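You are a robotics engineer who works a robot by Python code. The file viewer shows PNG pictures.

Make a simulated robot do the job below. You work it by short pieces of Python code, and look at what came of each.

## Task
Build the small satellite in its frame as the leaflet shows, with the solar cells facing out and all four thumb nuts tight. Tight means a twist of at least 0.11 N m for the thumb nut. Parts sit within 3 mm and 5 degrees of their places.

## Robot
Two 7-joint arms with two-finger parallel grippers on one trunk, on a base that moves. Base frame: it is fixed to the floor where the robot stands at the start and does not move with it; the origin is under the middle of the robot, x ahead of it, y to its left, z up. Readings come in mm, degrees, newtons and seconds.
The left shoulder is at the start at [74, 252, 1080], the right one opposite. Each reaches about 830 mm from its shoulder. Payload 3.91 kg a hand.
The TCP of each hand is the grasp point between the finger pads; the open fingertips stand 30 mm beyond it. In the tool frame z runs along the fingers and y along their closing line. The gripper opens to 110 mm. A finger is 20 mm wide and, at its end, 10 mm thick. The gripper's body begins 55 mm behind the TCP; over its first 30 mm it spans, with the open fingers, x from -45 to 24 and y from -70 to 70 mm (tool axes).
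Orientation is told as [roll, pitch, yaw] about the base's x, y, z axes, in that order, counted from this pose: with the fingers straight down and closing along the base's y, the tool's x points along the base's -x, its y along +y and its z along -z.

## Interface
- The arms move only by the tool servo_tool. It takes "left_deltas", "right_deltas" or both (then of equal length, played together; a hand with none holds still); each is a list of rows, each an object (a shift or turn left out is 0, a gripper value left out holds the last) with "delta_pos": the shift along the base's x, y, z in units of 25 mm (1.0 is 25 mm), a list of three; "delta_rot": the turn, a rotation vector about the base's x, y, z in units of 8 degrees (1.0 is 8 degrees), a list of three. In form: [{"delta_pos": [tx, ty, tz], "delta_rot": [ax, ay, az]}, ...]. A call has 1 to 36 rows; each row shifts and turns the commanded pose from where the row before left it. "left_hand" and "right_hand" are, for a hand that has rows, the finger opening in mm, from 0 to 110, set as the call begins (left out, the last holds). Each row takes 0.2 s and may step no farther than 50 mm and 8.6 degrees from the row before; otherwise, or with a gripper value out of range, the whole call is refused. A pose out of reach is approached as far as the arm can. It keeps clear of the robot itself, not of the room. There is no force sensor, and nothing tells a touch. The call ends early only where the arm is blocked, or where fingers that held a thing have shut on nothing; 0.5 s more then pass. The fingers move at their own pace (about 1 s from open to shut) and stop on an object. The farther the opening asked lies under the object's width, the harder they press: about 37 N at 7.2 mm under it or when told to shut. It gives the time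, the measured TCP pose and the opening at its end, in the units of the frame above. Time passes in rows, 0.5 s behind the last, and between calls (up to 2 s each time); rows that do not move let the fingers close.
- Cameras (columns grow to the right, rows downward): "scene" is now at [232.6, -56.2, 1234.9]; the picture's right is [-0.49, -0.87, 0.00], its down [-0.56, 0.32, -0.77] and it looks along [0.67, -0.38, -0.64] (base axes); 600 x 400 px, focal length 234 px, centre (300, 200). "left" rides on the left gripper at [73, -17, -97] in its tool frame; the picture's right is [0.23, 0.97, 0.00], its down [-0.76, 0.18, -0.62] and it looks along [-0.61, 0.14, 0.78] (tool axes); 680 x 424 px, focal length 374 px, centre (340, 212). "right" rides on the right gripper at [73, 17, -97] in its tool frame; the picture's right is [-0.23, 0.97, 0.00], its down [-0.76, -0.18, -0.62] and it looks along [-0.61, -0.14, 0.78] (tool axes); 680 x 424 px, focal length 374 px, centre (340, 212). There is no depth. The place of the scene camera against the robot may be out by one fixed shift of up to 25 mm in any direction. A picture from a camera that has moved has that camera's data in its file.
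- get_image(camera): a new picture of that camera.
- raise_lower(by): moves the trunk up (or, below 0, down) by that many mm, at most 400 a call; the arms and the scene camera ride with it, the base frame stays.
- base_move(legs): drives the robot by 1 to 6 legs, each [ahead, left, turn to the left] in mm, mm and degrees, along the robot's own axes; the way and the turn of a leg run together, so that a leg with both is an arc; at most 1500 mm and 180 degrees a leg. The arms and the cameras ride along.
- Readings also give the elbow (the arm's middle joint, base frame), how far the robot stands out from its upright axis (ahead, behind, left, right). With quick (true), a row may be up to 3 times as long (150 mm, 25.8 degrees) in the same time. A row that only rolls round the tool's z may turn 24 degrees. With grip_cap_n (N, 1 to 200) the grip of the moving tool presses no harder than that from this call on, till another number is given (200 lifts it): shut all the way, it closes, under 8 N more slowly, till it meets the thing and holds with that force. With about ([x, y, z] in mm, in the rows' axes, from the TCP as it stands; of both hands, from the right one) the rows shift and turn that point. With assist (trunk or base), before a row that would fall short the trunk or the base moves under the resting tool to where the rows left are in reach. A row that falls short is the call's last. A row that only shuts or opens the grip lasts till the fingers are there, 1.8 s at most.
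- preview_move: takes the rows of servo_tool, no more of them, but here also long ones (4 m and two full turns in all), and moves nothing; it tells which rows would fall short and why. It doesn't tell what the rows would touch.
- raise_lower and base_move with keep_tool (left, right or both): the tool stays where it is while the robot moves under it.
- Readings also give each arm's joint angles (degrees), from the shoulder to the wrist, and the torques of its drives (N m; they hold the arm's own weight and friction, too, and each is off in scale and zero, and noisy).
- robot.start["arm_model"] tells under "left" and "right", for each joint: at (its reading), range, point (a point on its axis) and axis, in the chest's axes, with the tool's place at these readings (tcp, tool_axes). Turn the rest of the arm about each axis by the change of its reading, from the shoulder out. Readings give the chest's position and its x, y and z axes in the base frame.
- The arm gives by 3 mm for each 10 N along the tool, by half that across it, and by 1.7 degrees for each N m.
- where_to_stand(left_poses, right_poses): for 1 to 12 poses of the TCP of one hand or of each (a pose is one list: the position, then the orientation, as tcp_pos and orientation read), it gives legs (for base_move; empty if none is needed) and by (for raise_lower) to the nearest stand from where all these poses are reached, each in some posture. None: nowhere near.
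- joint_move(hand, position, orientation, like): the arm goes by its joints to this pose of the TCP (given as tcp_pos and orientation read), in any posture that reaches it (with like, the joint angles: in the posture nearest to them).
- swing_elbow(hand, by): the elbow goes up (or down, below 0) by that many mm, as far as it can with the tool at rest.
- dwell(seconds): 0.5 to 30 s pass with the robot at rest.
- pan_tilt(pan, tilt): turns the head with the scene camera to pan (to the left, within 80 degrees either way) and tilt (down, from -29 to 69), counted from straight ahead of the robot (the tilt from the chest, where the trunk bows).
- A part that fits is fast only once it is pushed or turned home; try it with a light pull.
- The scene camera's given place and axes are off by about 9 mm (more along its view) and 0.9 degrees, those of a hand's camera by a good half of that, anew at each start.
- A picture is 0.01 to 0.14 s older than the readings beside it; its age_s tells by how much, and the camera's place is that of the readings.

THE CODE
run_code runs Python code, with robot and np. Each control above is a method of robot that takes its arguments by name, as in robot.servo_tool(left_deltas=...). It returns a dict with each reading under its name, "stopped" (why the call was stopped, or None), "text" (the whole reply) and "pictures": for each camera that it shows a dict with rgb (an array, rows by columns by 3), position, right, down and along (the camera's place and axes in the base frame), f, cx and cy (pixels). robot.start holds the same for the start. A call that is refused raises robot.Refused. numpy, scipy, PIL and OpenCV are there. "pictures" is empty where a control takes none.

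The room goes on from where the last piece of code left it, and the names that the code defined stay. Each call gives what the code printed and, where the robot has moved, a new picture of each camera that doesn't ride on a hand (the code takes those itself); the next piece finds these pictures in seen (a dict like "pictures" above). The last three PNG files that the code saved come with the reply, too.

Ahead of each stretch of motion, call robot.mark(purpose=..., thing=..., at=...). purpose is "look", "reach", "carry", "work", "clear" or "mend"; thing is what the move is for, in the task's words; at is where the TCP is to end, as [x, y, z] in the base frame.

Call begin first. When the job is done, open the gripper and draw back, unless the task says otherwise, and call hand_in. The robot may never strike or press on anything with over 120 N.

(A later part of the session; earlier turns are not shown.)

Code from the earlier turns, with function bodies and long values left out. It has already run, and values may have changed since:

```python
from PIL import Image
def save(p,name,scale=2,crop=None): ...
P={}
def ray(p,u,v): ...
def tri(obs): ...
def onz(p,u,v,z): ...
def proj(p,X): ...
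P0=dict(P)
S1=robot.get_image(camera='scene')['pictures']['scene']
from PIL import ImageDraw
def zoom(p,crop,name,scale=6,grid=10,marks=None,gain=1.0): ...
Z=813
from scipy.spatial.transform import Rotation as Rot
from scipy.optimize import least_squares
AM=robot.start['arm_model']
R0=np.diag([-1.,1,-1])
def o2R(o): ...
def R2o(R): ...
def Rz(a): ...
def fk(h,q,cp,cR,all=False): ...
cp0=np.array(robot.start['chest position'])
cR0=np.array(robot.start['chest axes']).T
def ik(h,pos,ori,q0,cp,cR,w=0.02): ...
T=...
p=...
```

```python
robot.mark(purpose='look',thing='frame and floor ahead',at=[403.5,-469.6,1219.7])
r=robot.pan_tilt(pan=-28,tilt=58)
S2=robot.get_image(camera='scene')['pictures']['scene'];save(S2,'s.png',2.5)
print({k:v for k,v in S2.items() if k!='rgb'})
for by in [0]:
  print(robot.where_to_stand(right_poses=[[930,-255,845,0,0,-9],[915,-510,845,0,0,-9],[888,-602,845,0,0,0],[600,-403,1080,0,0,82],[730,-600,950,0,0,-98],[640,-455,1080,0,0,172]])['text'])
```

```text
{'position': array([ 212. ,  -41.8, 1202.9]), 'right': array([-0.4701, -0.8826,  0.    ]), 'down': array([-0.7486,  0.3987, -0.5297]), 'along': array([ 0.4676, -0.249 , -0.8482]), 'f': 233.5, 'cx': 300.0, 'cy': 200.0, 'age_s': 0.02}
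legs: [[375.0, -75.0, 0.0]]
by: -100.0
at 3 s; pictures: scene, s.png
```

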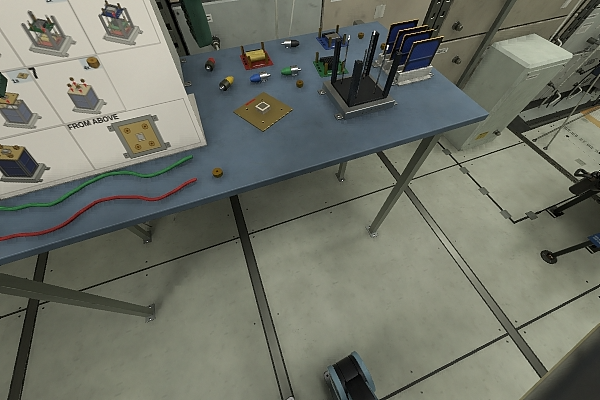

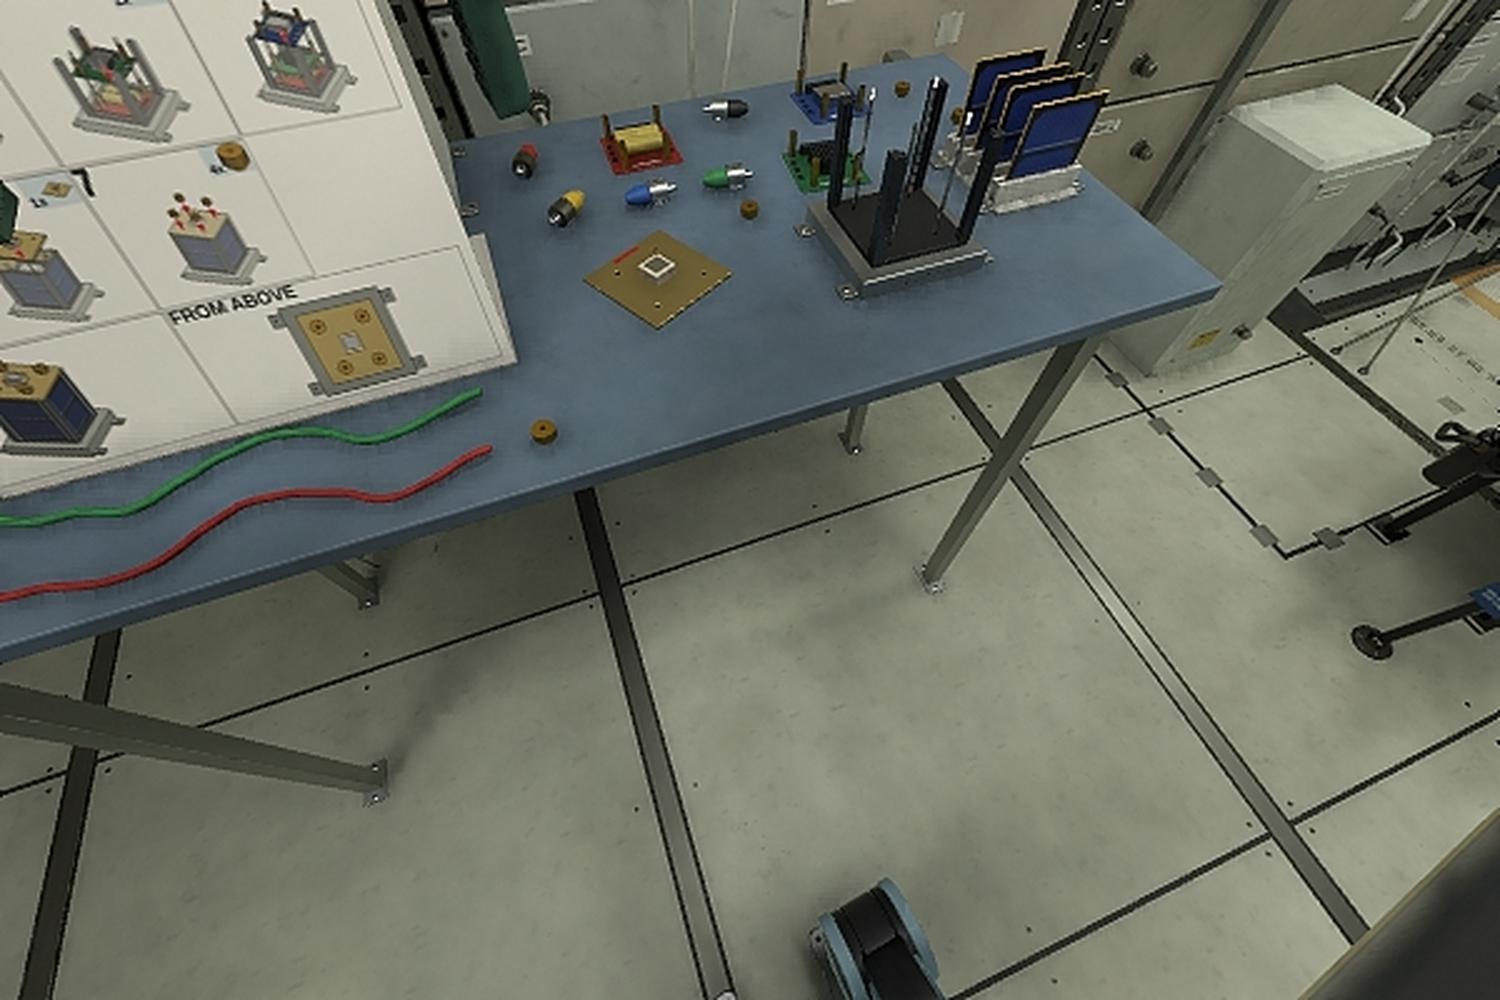

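```python
import cv2
bl=onz(S1,207.5,236.5,813);br=onz(S1,368,276.5,813);print(bl,br)
e=(bl-br)/np.linalg.norm(bl-br)
o,d=ray(S1,221.5,123.5);print('tl',o+d*((bl-o)@e)/(d@e))
br0=onz(P0['scene'],203.5,242.5,813);o,d=ray(P0['scene'],157.3,96.5);print(br0,'tr',o+d*((br0-o)@e)/(d@e))
for (bx,by,bh) in [(300,-120,0),(290,-150,0),(290,-100,-8)]:
    cp=np.array([bx,by,0])+Rz(bh)@cp0;cR=Rz(bh)@cR0;print(bx,by,bh)
    for n,(p,y) in T.items(): print('  ',n,*ik('right',np.array(p),[0,0,y],np.array([100,40,-50,90,90,-100,60.]),cp,cR))
```

```text
[693.  387.2 813. ] [643.4 -53.  813. ]
tl [ 844.00773719  370.1850437  1090.87080219]
[646.  -34.9 813. ] tr [ 783.03177881  -50.34020043 1096.86357925]
300 -120 0
   red [106.  18. -69.  66.  70. -98.  53.] 0.0
   green [  91.   55.  -58.  108.   76. -101.   60.] 0.0
   blue [102.  45. -62.  70.  72. -98.  29.] 0.0
   frH [ 109.   66.  -52.  137.  107. -112.   80.] 0.0
   frL [  90.   70.  -53.  141.   89. -103.   76.] 0.0
   frA [ 139.   67.  -65.  136.  127. -112.   -5.] 0.0
   frB [ 139.   63.  -75.  120.  115. -112.  162.] 0.0
   frB2 [ 139.   63.  -75.  120.  114. -112.  -18.] 0.0
   rackA [101.  98. -60. 125.  98. -96. -54.] 0.0
   rackB [  95.   82.  -51.  108.   90. -104.  123.] 0.0
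   rackC [ 164.   76. -108.   99.  104. -112.  -58.] 0.1
   nut [100.  54. -61.  68.  74. -96.  10.] 0.0
   nutL [  98.   -7.  -83.  114.   72. -108.   86.] 0.0
   lid [  97.   24.  -72.  119.   74. -106.   59.] 0.0
290 -150 0
   red [107.  12. -70.  59.  70. -97.  52.] 0.0
   green [  93.   50.  -60.  106.   75. -102.   63.] 0.0
   blue [103.  41. -63.  68.  72. -98.  32.] 0.0
   frH [ 112.   60.  -55.  135.  107. -112.   85.] 0.0
   frL [  91.   62.  -54.  139.   88. -106.   81.] 0.0
   frA [ 135.   60.  -61.  135.  125. -112.    2.] 0.0
   frB [ 136.   57.  -72.  119.  114. -112.  166.] 0.0
   frB2 [ 136.   57.  -72.  119.  114. -112.  -14.] 0.0
   rackA [ 98.  94. -56. 127.  98. -98. -47.] 0.0
   rackB [  95.   77.  -50.  109.   90. -106.  128.] 0.0
   rackC [ 156.   73.  -99.  100.  105. -112.  -53.] 0.0
   nut [100.  51. -61.  69.  74. -96.  13.] 0.0
   nutL [  99.  -11.  -83.  107.   71. -106.   83.] 0.0
   lid [  99.   19.  -74.  113.   73. -106.   59.] 0.0
290 -100 -8
   red [110.   3. -72.  46.  70. -95.  41.] 0.0
   green [  97.   43.  -63.   97.   73. -102.   53.] 0.0
   blue [108.  28. -67.  49.  71. -95.  19.] 0.0
   frH [ 114.   57.  -59.  128.  102. -112.   72.] 0.0
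   frL [  93.   58.  -55.  131.   85. -107.   69.] 0.0
   frA [ 136.   59.  -67.  128.  120. -112.  -13.] 0.0
   frB [ 136.   52.  -74.  111.  110. -112.  154.] 0.0
   frB2 [ 136.   52.  -74.  111.  110. -112.  -26.] 0.0
   rackA [  94.   80.  -50.  116.   92. -104.  -56.] 0.0
   rackB [  98.   64.  -49.   96.   82. -111.  117.] 0.0
   rackC [ 144.   63.  -88.   87.  100. -112.  -63.] 0.0
   nut [108.  36. -67.  47.  72. -94.  -0.] 0.0
   nutL [  99.   -9.  -84.  111.   72. -106.   78.] 0.0
   lid [ 100.   18.  -75.  111.   74. -105.   50.] 0.0
at 3 s; pictures: none, as the robot has not moved
```

```python
from scipy.interpolate import PchipInterpolator
ST={'r':r}
CMD={h:(np.array(r[h+'_tcp_pos'],float),np.array(r[h+'_orientation'],float)) for h in('left','right')}
def brief(r,h='right'):
    print('t',r['t'],h,r[h+'_tcp_pos'],r[h+'_orientation'],'w',r[h+'_width'],'q',r[h+'_joint angles'],'tq',r[h+'_joint torques'],'STOP' if r['stopped'] else '',r['stopped'] or '')
def plan(h,wps,v=35,w=7,wz=18,nmin=1,ease=True):
    # wps: [(pos,ori)], ori in unwrapped euler angles; smooth path through them
    p0,o0=CMD[h];X=[np.r_[p0,o0]]
    for p,o in wps: X.append(np.r_[p,X[-1][3:] if o is None else o])
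    X=np.array(X,float);D=np.diff(X,axis=0)
    seg=np.maximum(np.maximum(np.linalg.norm(D[:,:3],axis=1)/v,np.linalg.norm(D[:,3:],axis=1)/w),1e-3)
    if len(wps)==1 and np.linalg.norm(D[0,:5])<1e-6: seg=np.maximum(abs(D[:,5])/wz,1e-3);w=wz
    s=np.r_[0,np.cumsum(seg)];f=PchipInterpolator(s,X)
    n=max(nmin,int(np.ceil(s[-1])))
    while True:
        vel=np.ones(n)
        if ease and n>=4: vel[0]=vel[-1]=0.45
        Y=f(np.r_[0,np.cumsum(vel)]/vel.sum()*s[-1]);rows=[];ok=True
        for a,b in zip(Y[:-1],Y[1:]):
            dp=b[:3]-a[:3];dr=np.degrees(Rot.from_matrix(o2R(b[3:])@o2R(a[3:]).T).as_rotvec())
            if np.linalg.norm(dp)>min(49,v*1.3) or np.linalg.norm(dr)>(min(8.5,w*1.2) if w<9 else 23.5): ok=False
            rows.append({'delta_pos':(dp/25).tolist(),'delta_rot':(dr/8).tolist()})
        if ok: return rows,Y
        n+=1
def go(wps,h='right',hand=None,cap=None,hold=0,quiet=False,**k):
    rows,Y=plan(h,wps,**k);rows+= [{'delta_pos':[0,0,0]}]*hold
    for i in range(0,len(rows),36):
        a={h+'_deltas':rows[i:i+36]}
        if hand is not None:a[h+'_hand']=hand
        if cap is not None:a['grip_cap_n']=cap
        r=robot.servo_tool(**a);ST['r']=r
        if r['stopped']:
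            print(r['text']);resync(h);raise RuntimeError('stopped')
    CMD[h]=(Y[-1,:3].copy(),Y[-1,3:].copy())
    if not quiet: brief(r,h)
    return r
def resync(h='right'):
    r=ST['r'];o=np.array(r[h+'_orientation'],float);o[2]+=360*round((CMD[h][1][2]-o[2])/360)
    CMD[h]=(np.array(r[h+'_tcp_pos'],float),o)
def prev(wps,h='right',**k):
    rows,Y=plan(h,wps,**k)
    if len(rows)>36:
        Y=Y[np.linspace(0,len(Y)-1,37).round().astype(int)]
        rows=[{'delta_pos':((b[:3]-a[:3])/25).tolist(),'delta_rot':(np.degrees(Rot.from_matrix(o2R(b[3:])@o2R(a[3:]).T).as_rotvec())/8).tolist()} for a,b in zip(Y[:-1],Y[1:])]
    r=robot.preview_move(**{h+'_deltas':rows});print(len(rows),'rows:',r['text']);return r
IM={}
def snap(name,c='right'):
    r=robot.get_image(camera=c);p=dict(r['pictures'][c]);h=c if c!='scene' else 'right'
    q=r if h+'_tcp_pos' in r else ST['r']
    p['tcp']=np.array(q[h+'_tcp_pos']);p['ori']=np.array(q[h+'_orientation']);p['w']=q[h+'_width'];p['q']=q[h+'_joint angles'];p['cmd']=np.r_[CMD[h][0],CMD[h][1]]
    IM[name]=p;return p
x=prev([([300,400,1100],[0,-25,0])],'left');print(x.keys())
```

```text
13 rows: left hand would fall short: row 1, 2, 3, 4, 5, 6, 7, 8, 9, 10, 11, 12, 13 (row 1: the arm would meet the robot's body; short by 3.0 mm and 0.0 degrees; another posture of the arm reaches the last pose; with assist the robot looks for a place from which the rows are in reach)
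dict_keys(['stopped', 'text', 'left hand would fall short', 'pictures'])
at 3 s; pictures: scene
```

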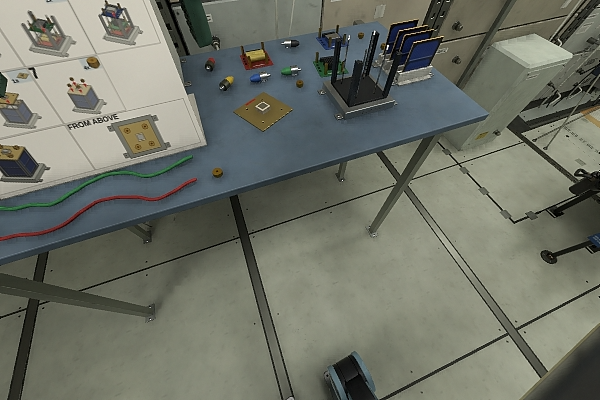

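```python
for w in ([([460,100,1100],[0,-3,0]),([420,300,1070],[0,-15,0]),([310,420,1070],[0,-25,0])],
          [([470,100,1100],[0,-3,0]),([440,300,1080],[0,-15,0]),([330,450,1080],[0,-25,0])],
          [([470,100,1100],[0,0,0]),([440,300,1050],[0,-10,0]),([300,480,1050],[0,-25,0])]):
    prev(w,'left')
```

```text
14 rows: every row is in reach
15 rows: every row is in reach
16 rows: every row is in reach
at 3 s; pictures: scene
```

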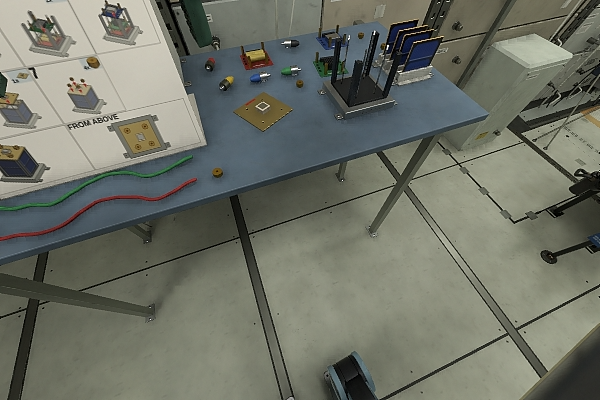

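```python
robot.mark(purpose='clear',thing='left hand out of the way of the leaflet and frame',at=[310,420,1070])
go([([460,100,1100],[0,-3,0]),([420,300,1070],[0,-15,0]),([310,420,1070],[0,-25,0])],'left')
print(ST['r']['left_elbow'],ST['r']['stands out'])
robot.mark(purpose='reach',thing='red board (drive up to the table)',at=[619,-641,1220])
r=robot.base_move(legs=[[290,-100,-8]]);ST['r']=r;print(r['text'])
resync('left');resync('right')
save(snap('L1','left')['rgb'][::-1,::-1],'a.png',2.2)
save(snap('R1'),'b.png',2.2)
save(snap('S3','scene'),'c.png',2.2)
```

```text
t 6.1 left [309.3, 420.9, 1069.1] [0.0, -25.0, -0.2] w 109.8 q [143.8, 102.6, -69.1, 139.2, -75.4, 101.6, -142.1] tq [2.09, -6.14, 5.47, -3.8, -0.43, -0.19, 0.05]  
[29.5, 583.4, 1072.9] [448.0, 308.0, 653.0, 574.0]
t: 8.5
left_tcp_pos: [646.7, 251.4, 1069.1]
left_orientation: [0.1, -24.8, -8.3]
left_width: 109.8
left_joint angles: [143.7, 102.4, -69.1, 139.1, -75.4, 101.7, -141.9]
left_joint torques: [2.28, -5.24, 5.51, -3.36, -0.48, -0.19, 0.05]
left_elbow: [392.0, 456.5, 1073.1]
right_tcp_pos: [611.8, -641.9, 1220.2]
right_orientation: [0.0, 0.0, -8.3]
right_width: 110.2
right_joint angles: [27.7, 130.3, 22.4, 84.5, 130.4, -107.1, 10.3]
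right_joint torques: [8.06, 11.91, 5.49, -4.33, 0.06, -0.08, -0.08]
right_elbow: [321.8, -630.8, 1300.3]
trunk travel left (down, up): [-343.0, 171.0]
robot x, y, heading: [279.6, -117.8, -8.4]
stands out: [448.0, 307.0, 653.0, 574.0]
chest position: [336.6, -128.5, 1089.2]
chest axes: [[0.8466, -0.1226, -0.5179], [0.1435, 0.9896, 0.0003], [0.5125, -0.0745, 0.8554]]
head pan, tilt: [-28.0, 58.0]
at 9 s; pictures: scene, a.png, b.png, c.png
```

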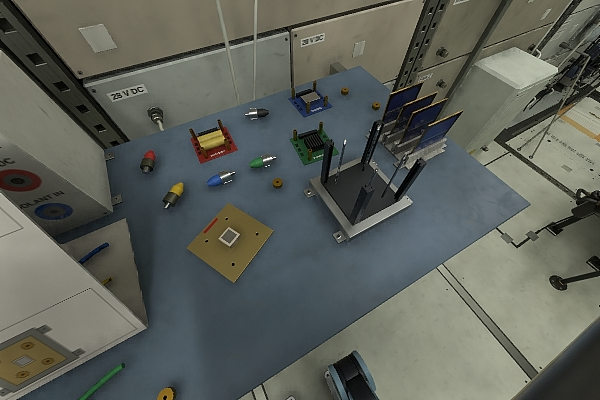

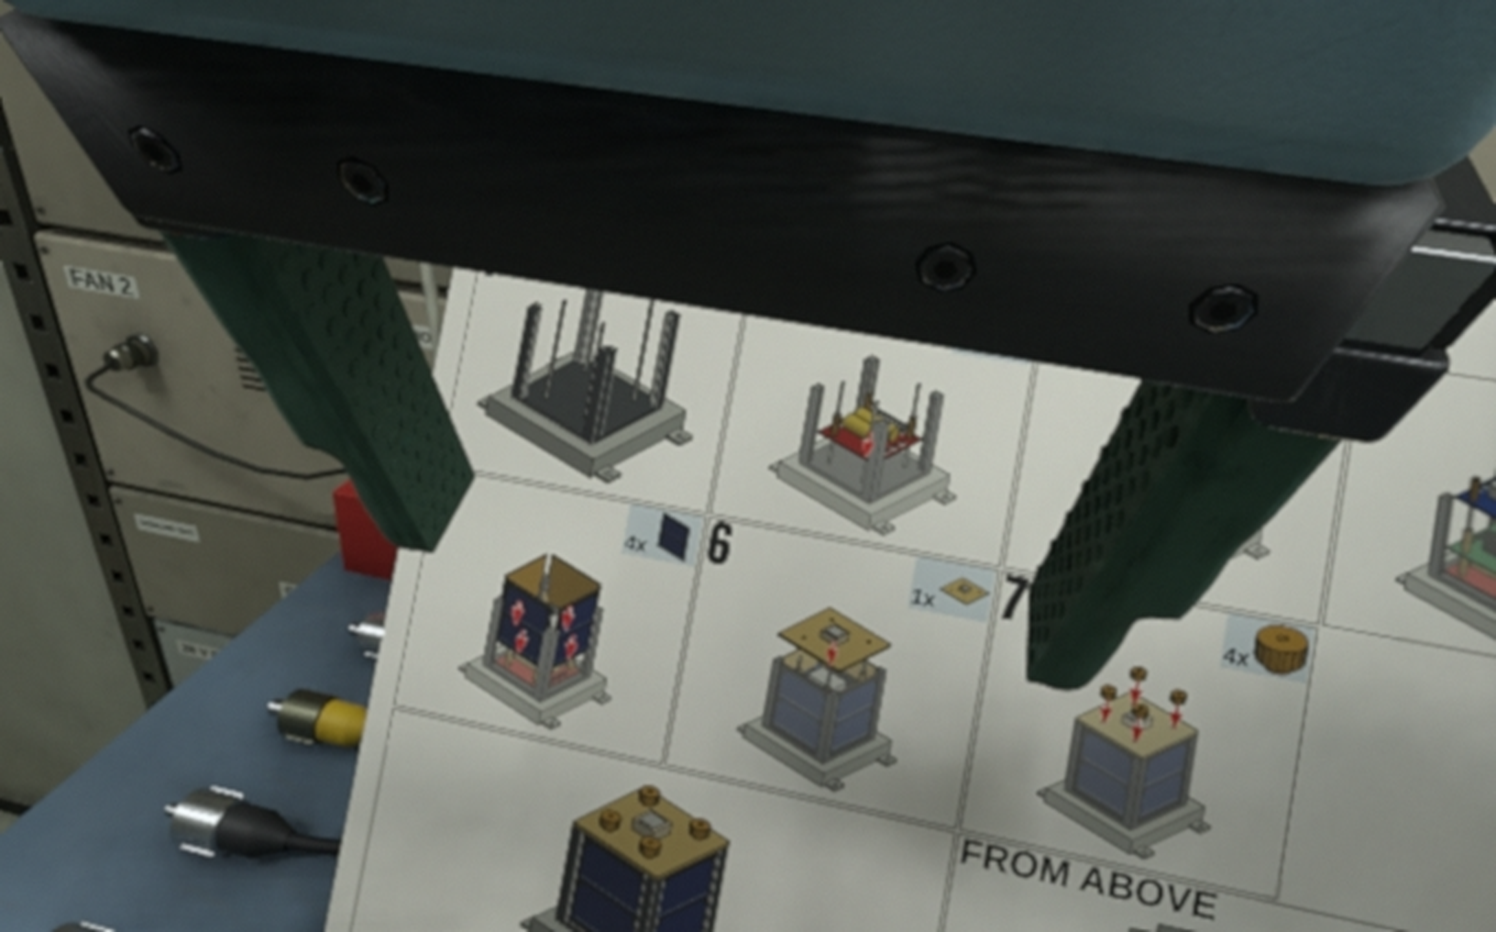

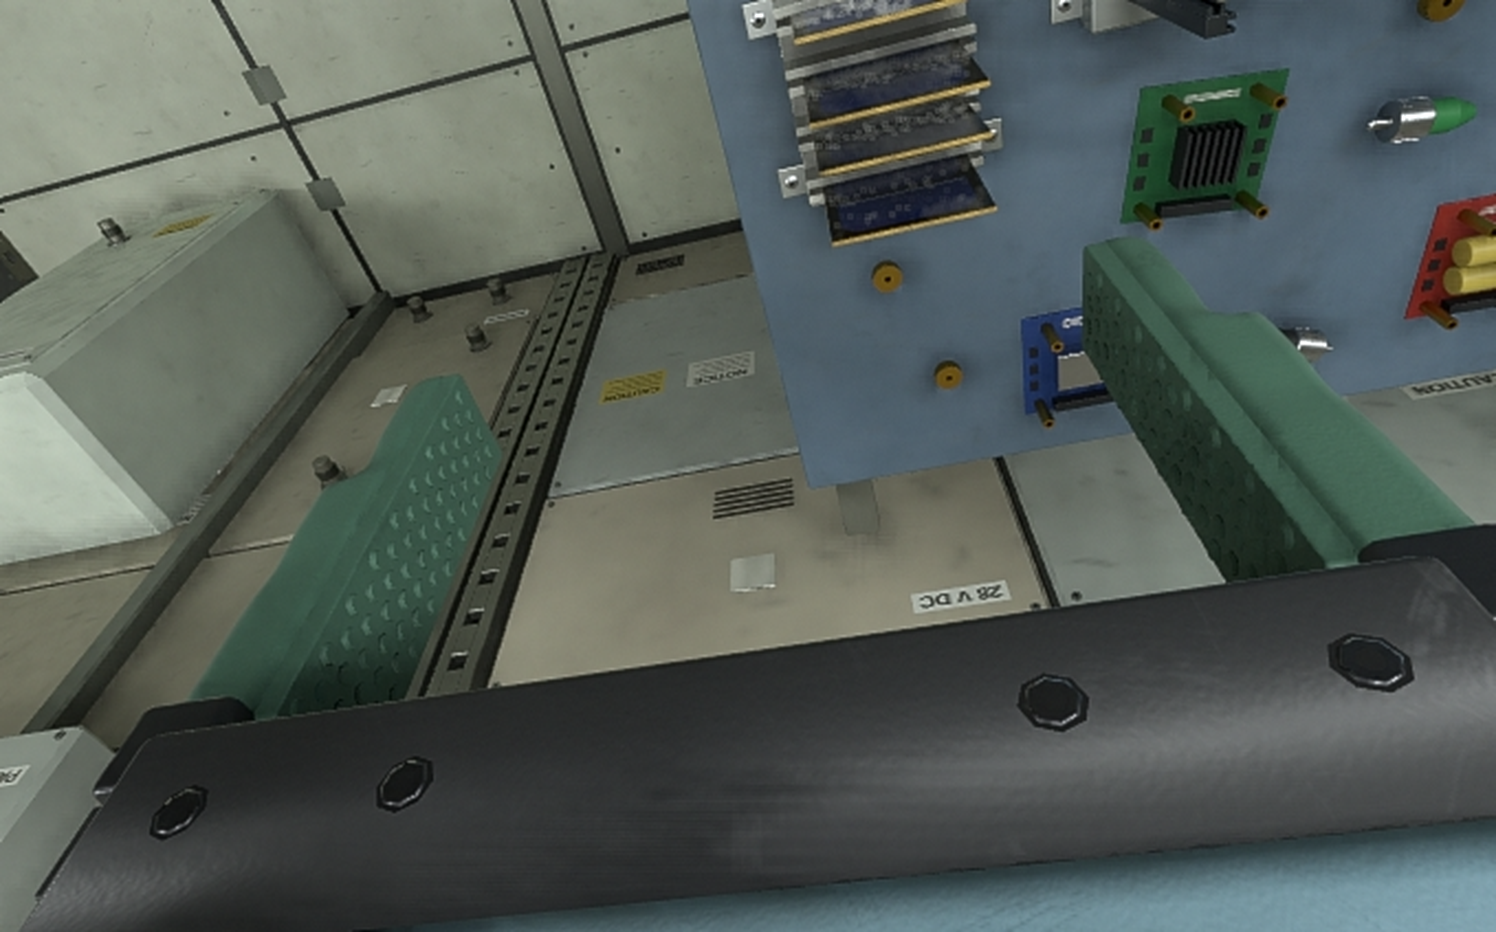

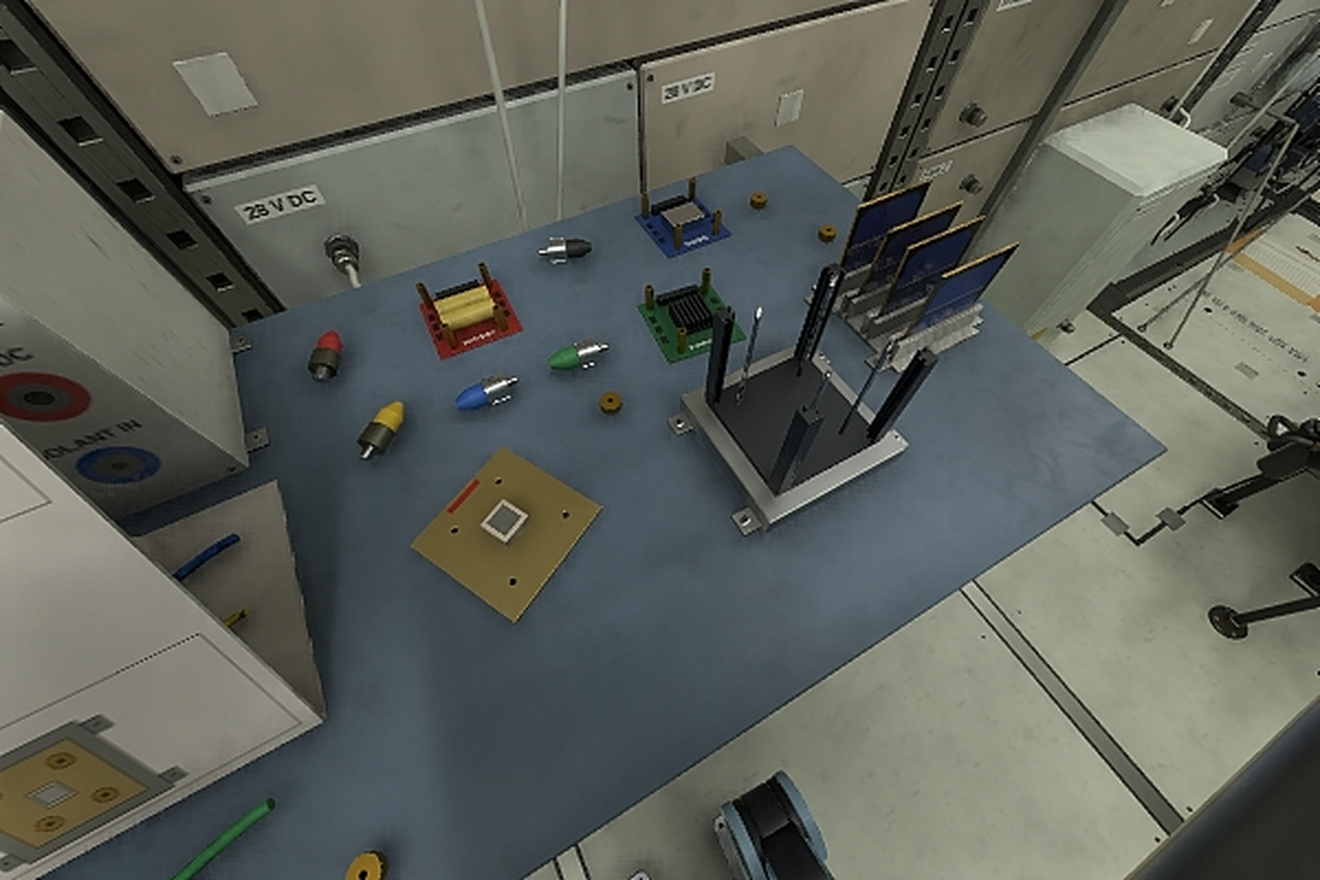

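```python
p=dict(P0['right']);p['tcp']=np.array(robot.start['right_tcp_pos']);p['ori']=np.array(robot.start['right_orientation']);IM['R0']=p
IM['S0']=P0['scene'];IM['S1']=S1;IM['S2']=S2
zoom(IM['S3'],(280,70,480,250),'a.png',7,gain=1.4)
zoom(IM['R1'],(480,0,680,200),'b.png',7,gain=1.3)
zoom(IM['S3'],(170,100,300,290),'c.png',7,gain=1.3)
for n in ['R0','R1']:
    p=IM[n];R=o2R(p['ori']);print(R.T@(p['position']-p['tcp']),(R.T@np.c_[p['right'],p['down'],p['along']]).T.round(4))
print(robot.get_image(camera='right').keys())
```

```text
[ 71.8267687   15.10638905 -96.42651248] [[-0.2263  0.974  -0.001 ]
 [-0.7606 -0.1774 -0.6245]
 [-0.6084 -0.1406  0.781 ]]
[ 72.31086603  14.91772954 -97.2       ] [[-0.227   0.9739 -0.0013]
 [-0.7612 -0.1783 -0.6235]
 [-0.6074 -0.1405  0.7818]]
dict_keys(['stopped', 'text', 'taken', 'pictures'])
at 9 s; pictures: a.png, b.png, c.png
```

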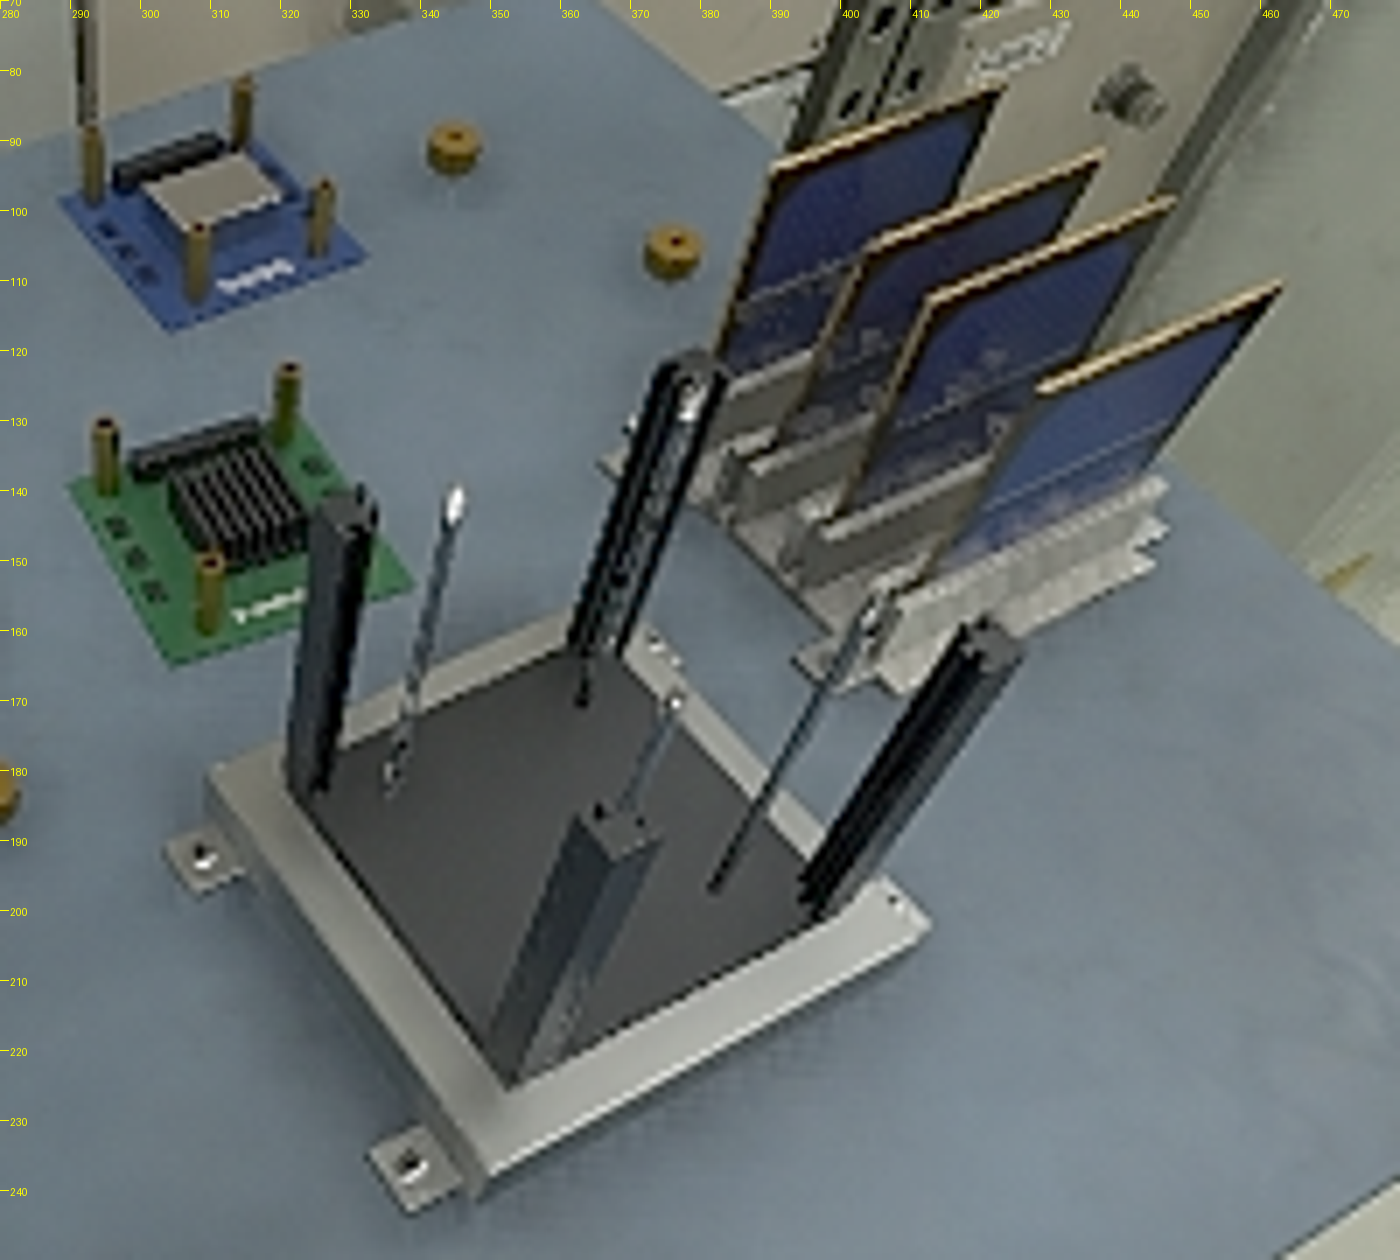

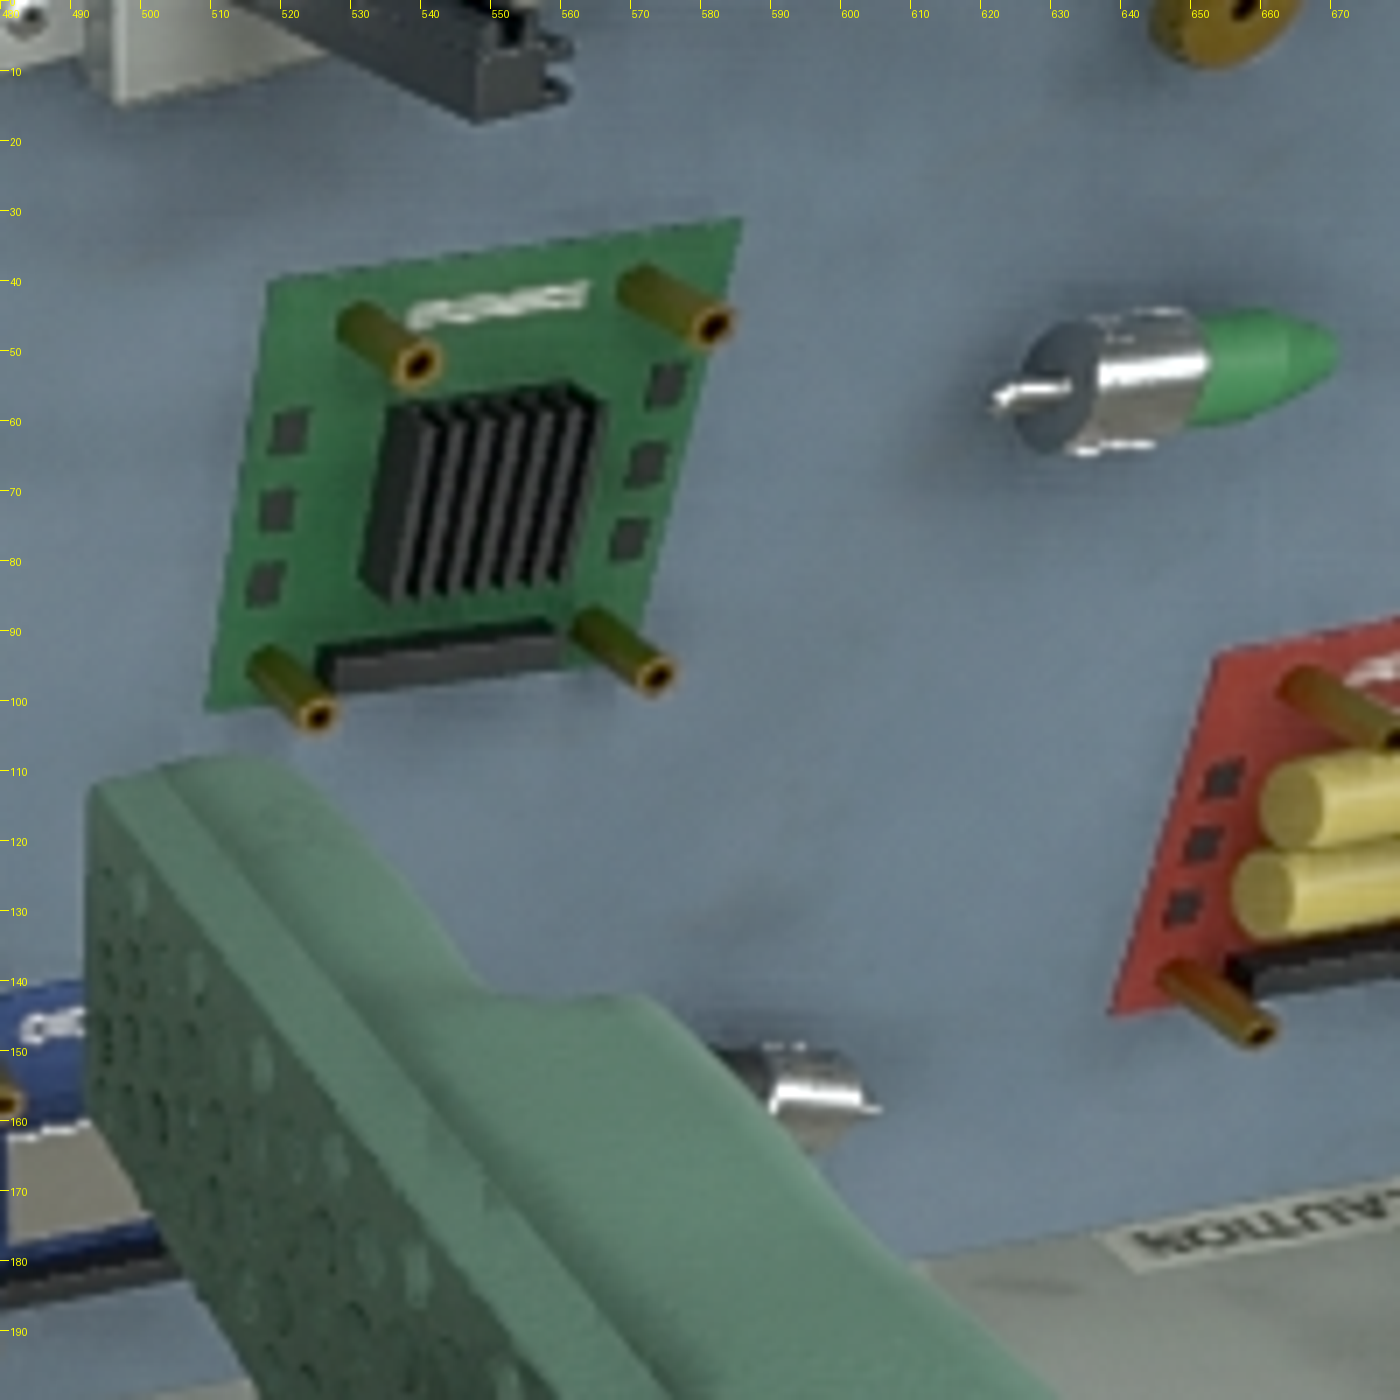

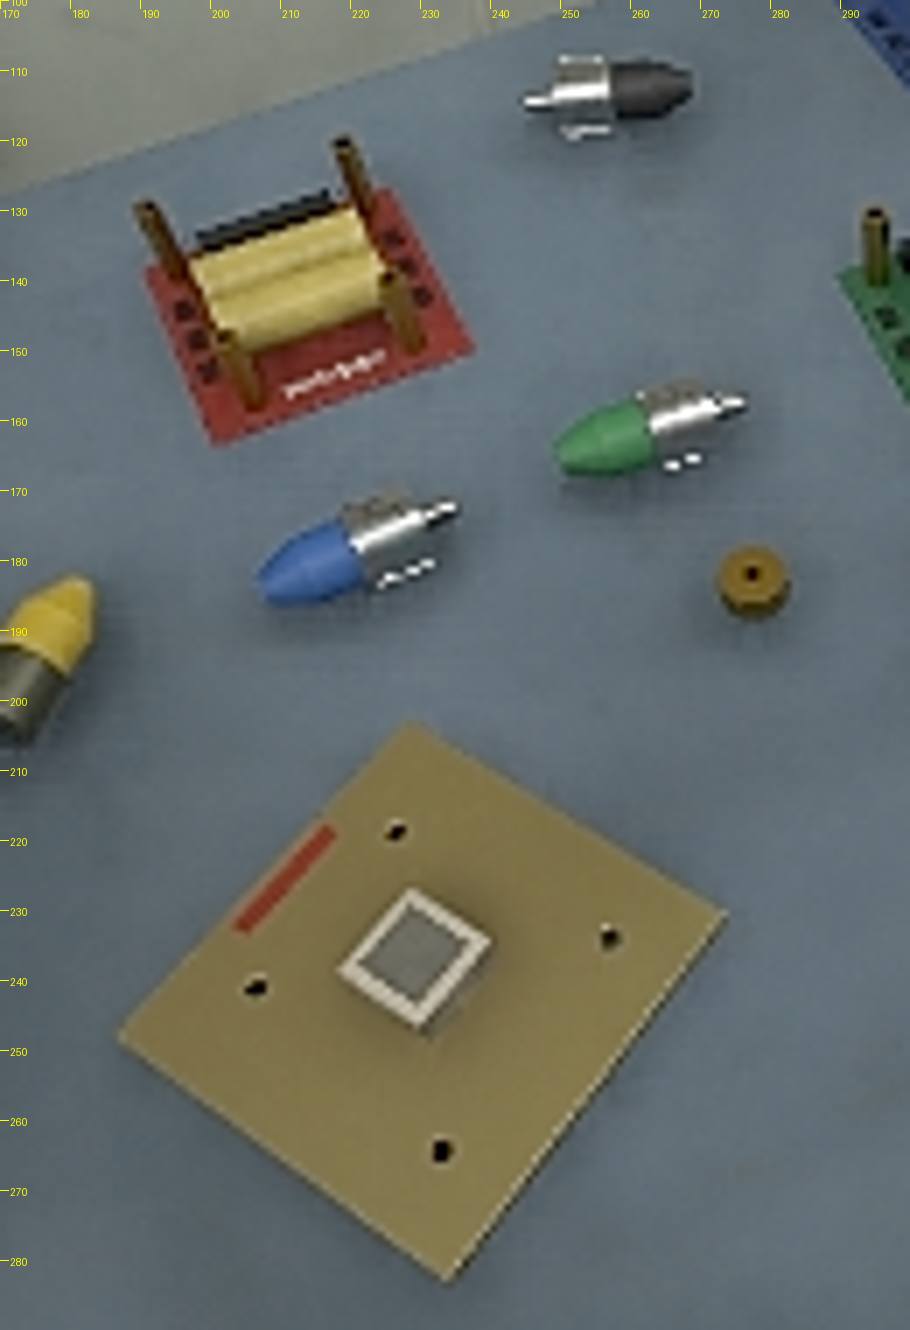

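```python
a,b=IM['R0'],IM['R1']
print('g FL',tri([(a,433.8,226.4),(b,581.7,46.5)]))
print('g BL',tri([(a,431.2,253),(b,573.5,96.5)]))
print('g BR',tri([(a,397,252.6),(b,525.2,102.3)]))
print('g corner',tri([(a,441,212.2),(b,586,31)]))
print('nut',tri([(a,331.6,283.8),(b,431,171.5)]))
print('rail BR',tri([(a,389.5,235),(b,548,17.5)]))
print('panel4',tri([(a,280,263.3),(b,378.5,111)]),tri([(a,333.5,260),(b,453,94.5)]))
print('panel1',tri([(a,266.3,214),(b,360.5,19)]))
print('plate BR',tri([(a,374.3,200.5),(b,497,15)]))
for z in (820,830): print(onz(a,401.3,147.5,z))
for z in (930,940,950): print(onz(a,410.8,189.5,z))
prev([([570,-520,1110],[0,0,-8]),([610,-420,1035],[0,0,-8]),([700,-340,1010],[0,0,-8]),([900,-255,930],[0,0,-9]),([930,-255,848],[0,0,-9])])
```

```text
g FL (array([ 761.2, -395.5,  849. ]), [0.9, 0.9])
g BL (array([ 823.1, -404.5,  848.3]), [1.0, 1.0])
g BR (array([ 808.7, -462.8,  848.1]), [0.9, 0.9])
g corner (array([ 756.5, -378. ,  822.1]), [0.8, 0.8])
nut (array([ 879.5, -599.5,  832.8]), [0.2, 0.2])
rail BR (array([ 681.2, -466.6,  938. ]), [0.7, 0.7])
panel4 (array([ 720.2, -639.7,  916.9]), [0.4, 0.4]) (array([ 731.7, -558. ,  917. ]), [0.4, 0.4])
panel1 (array([ 624.7, -627.2,  915. ]), [0.2, 0.2])
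plate BR (array([ 692.9, -482.3,  840.1]), [0.9, 0.9])
[ 619. -428.  820.]
[ 613.2 -428.5  830. ]
[ 617.4 -429.8  930. ]
[ 610.  -430.4  940. ]
[ 602.6 -431.1  950. ]
22 rows: right hand would fall short: row 14, 15, 16, 17, 18, 19, 20, 21 (row 14: joint 2 at its end (1 is at the shoulder); short by 9.0 mm and 0.0 degrees; another posture of the arm reaches the last pose; with assist the robot looks for a place from which the rows are in reach)
at 9 s; pictures: scene
```

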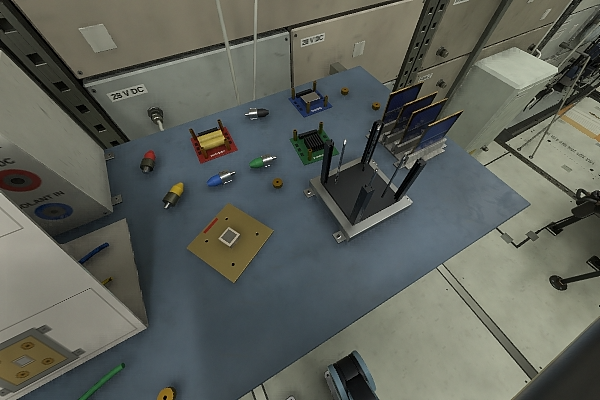

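```python
def chest(): 
    r=ST['r'];return np.array(r['chest position']),np.array(r['chest axes']).T
cp,cR=chest()
q0=np.array(ST['r']['right_joint angles'])
for tgt in ([590,-500,1070],[600,-480,1050]):
    q1,e=ik('right',np.array(tgt),[0,0,-8],np.array([115,65,-55,128,105,-105,70.]),cp,cR);print(q1,e)
    for s in np.linspace(0,1,7):
        a,b,c=fk('right',q0+(q1-q0)*s,cp,cR,True);print(a.round(),R2o(b).round(),c[3].round())
```

```text
[ 142.   72.  -77.  125.  116. -112.   59.] 0.0
[ 612. -642. 1220.] [-0. -0. -8.] [ 323. -630. 1301.]
[ 548. -686. 1183.] [  6.  -0. -20.] [ 259. -660. 1252.]
[ 522. -691. 1128.] [ 13.   3. -26.] [ 233. -684. 1189.]
[ 532. -663. 1081.] [ 17.   5. -25.] [ 245. -702. 1130.]
[ 559. -612. 1058.] [ 17.   6. -19.] [ 288. -713. 1096.]
[ 582. -552. 1058.] [ 12.   4. -13.] [ 343. -713. 1096.]
[ 590. -501. 1070.] [ 0.  0. -8.] [ 392. -702. 1131.]
[ 130.   68.  -68.  127.  113. -112.   64.] 0.0
[ 612. -642. 1220.] [-0. -0. -8.] [ 323. -630. 1301.]
[ 554. -684. 1176.] [  6.   1. -20.] [ 266. -662. 1250.]
[ 532. -687. 1118.] [ 12.   4. -26.] [ 243. -688. 1186.]
[ 542. -655. 1068.] [ 16.   7. -25.] [ 258. -706. 1127.]
[ 568. -601. 1042.] [ 15.   8. -20.] [ 303. -714. 1089.]
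[ 590. -537. 1038.] [ 10.   6. -14.] [ 362. -711. 1084.]
[ 599. -479. 1046.] [-0.  1. -8.] [ 420. -696. 1113.]
at 9 s; pictures: none, as the robot has not moved
```

```python
tgt=[585,-445,1075]
q1,e=ik('right',np.array(tgt),[0,0,-8],np.array([125,60,-65,128,105,-105,70.]),cp,cR);print(q1,e)
robot.mark(purpose='reach',thing='red board',at=[920,-255,853])
r=robot.joint_move(hand='right',position=tgt,orientation=[0,0,-8],like=q1.tolist());ST['r']=r;print(r['text'])
CMD['right']=(np.array(tgt,float),np.array([0,0,-8.]))
save(snap('R2'),'a.png',2.2);snap('S4','scene');
```

```text
[ 137.   63.  -69.  129.  119. -112.   72.] 0.0
t: 13.4
left_tcp_pos: [646.6, 251.5, 1069.3]
left_orientation: [0.1, -24.9, -8.3]
left_width: 109.8
left_joint angles: [143.6, 102.6, -69.7, 139.3, -75.8, 101.3, -142.0]
left_joint torques: [2.46, -5.05, 5.74, -4.22, -0.52, -0.23, 0.04]
left_elbow: [392.9, 452.8, 1072.4]
right_tcp_pos: [586.0, -445.2, 1074.3]
right_orientation: [0.0, 0.1, -8.0]
right_width: 110.2
right_joint angles: [134.2, 63.0, -66.5, 128.8, 118.7, -112.6, 72.7]
right_joint torques: [10.07, -1.17, 5.71, -3.13, 0.04, 0.04, -0.15]
right_elbow: [442.7, -685.3, 1132.8]
trunk travel left (down, up): [-343.0, 171.0]
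robot x, y, heading: [279.9, -118.0, -8.4]
stands out: [407.0, 307.0, 653.0, 607.0]
chest position: [336.5, -129.7, 1092.4]
chest axes: [[0.8483, -0.1231, -0.515], [0.1436, 0.9896, 0.0], [0.5097, -0.0739, 0.8572]]
head pan, tilt: [-28.0, 58.0]
at 13 s; pictures: scene, a.png
```

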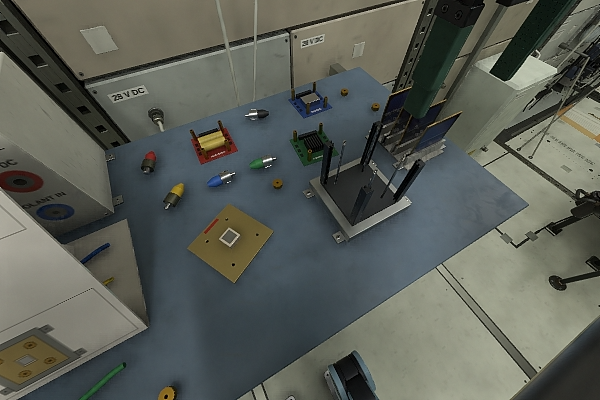

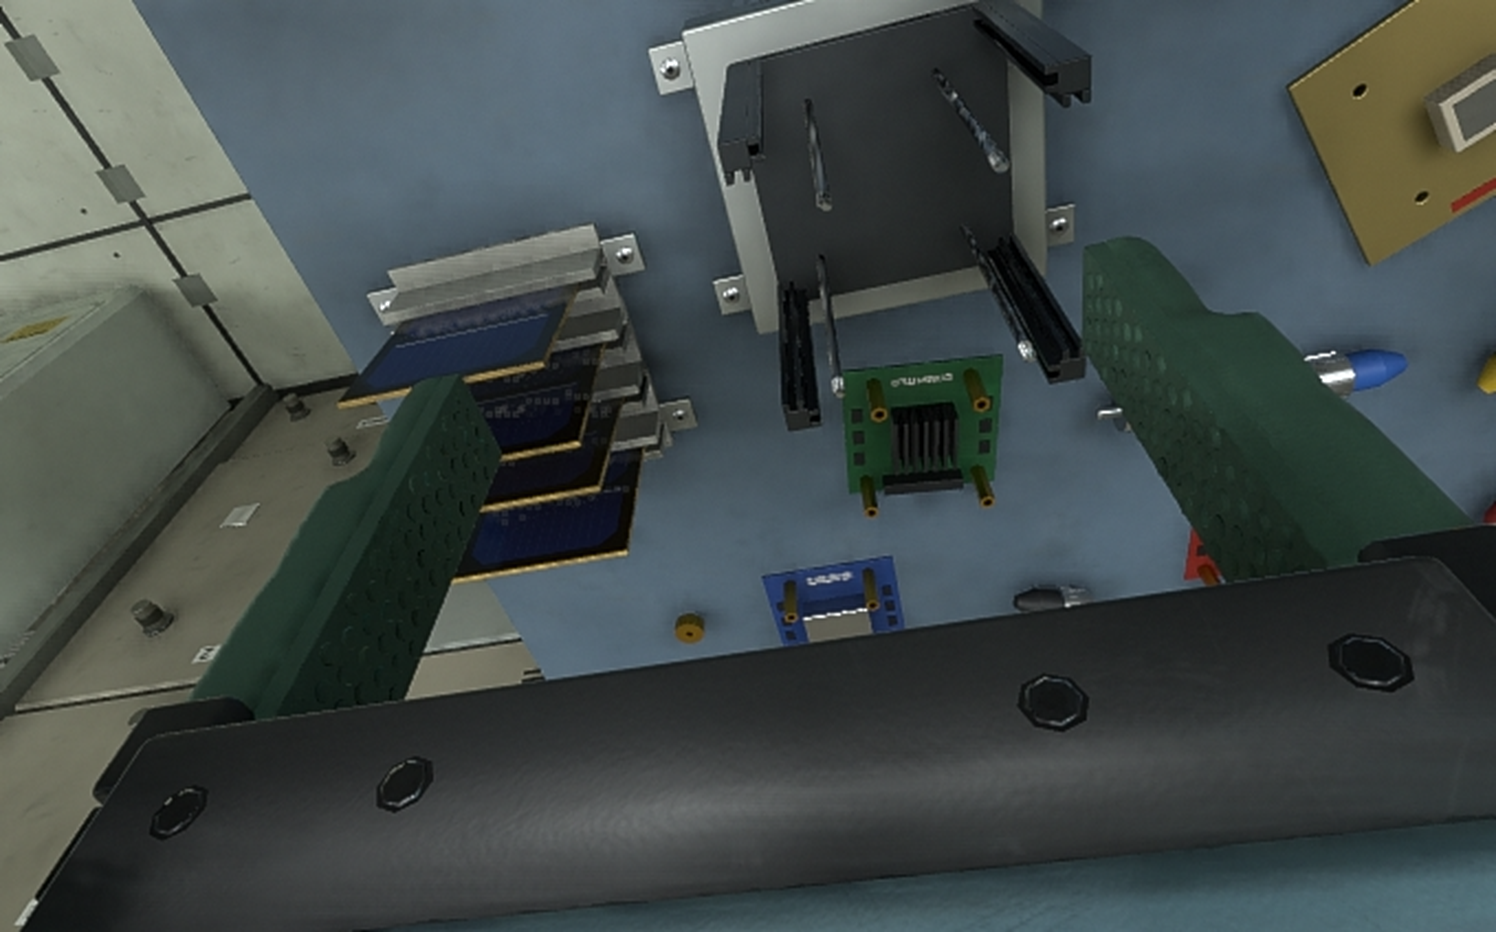

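```python
prev([([622,-385,1015],[0,0,-8]),([760,-310,990],[0,0,-8]),([900,-255,930],[0,0,-9]),([925,-255,853],[0,0,-9])])
go([([622,-385,1015],[0,0,-8])],v=25)
save(snap('R3'),'a.png',2.2);snap('S5','scene');
zoom(IM['R2'],(290,0,510,240),'b.png',6,gain=1.5)
```

```text
15 rows: every row is in reach
t 14.8 right [622.4, -385.7, 1014.7] [0.0, 0.2, -8.1] w 110.2 q [133.3, 53.2, -78.1, 129.0, 109.8, -101.9, 78.5] tq [12.15, -0.61, 6.56, -2.14, 0.04, 0.1, -0.08]
at 15 s; pictures: scene, a.png, b.png
```

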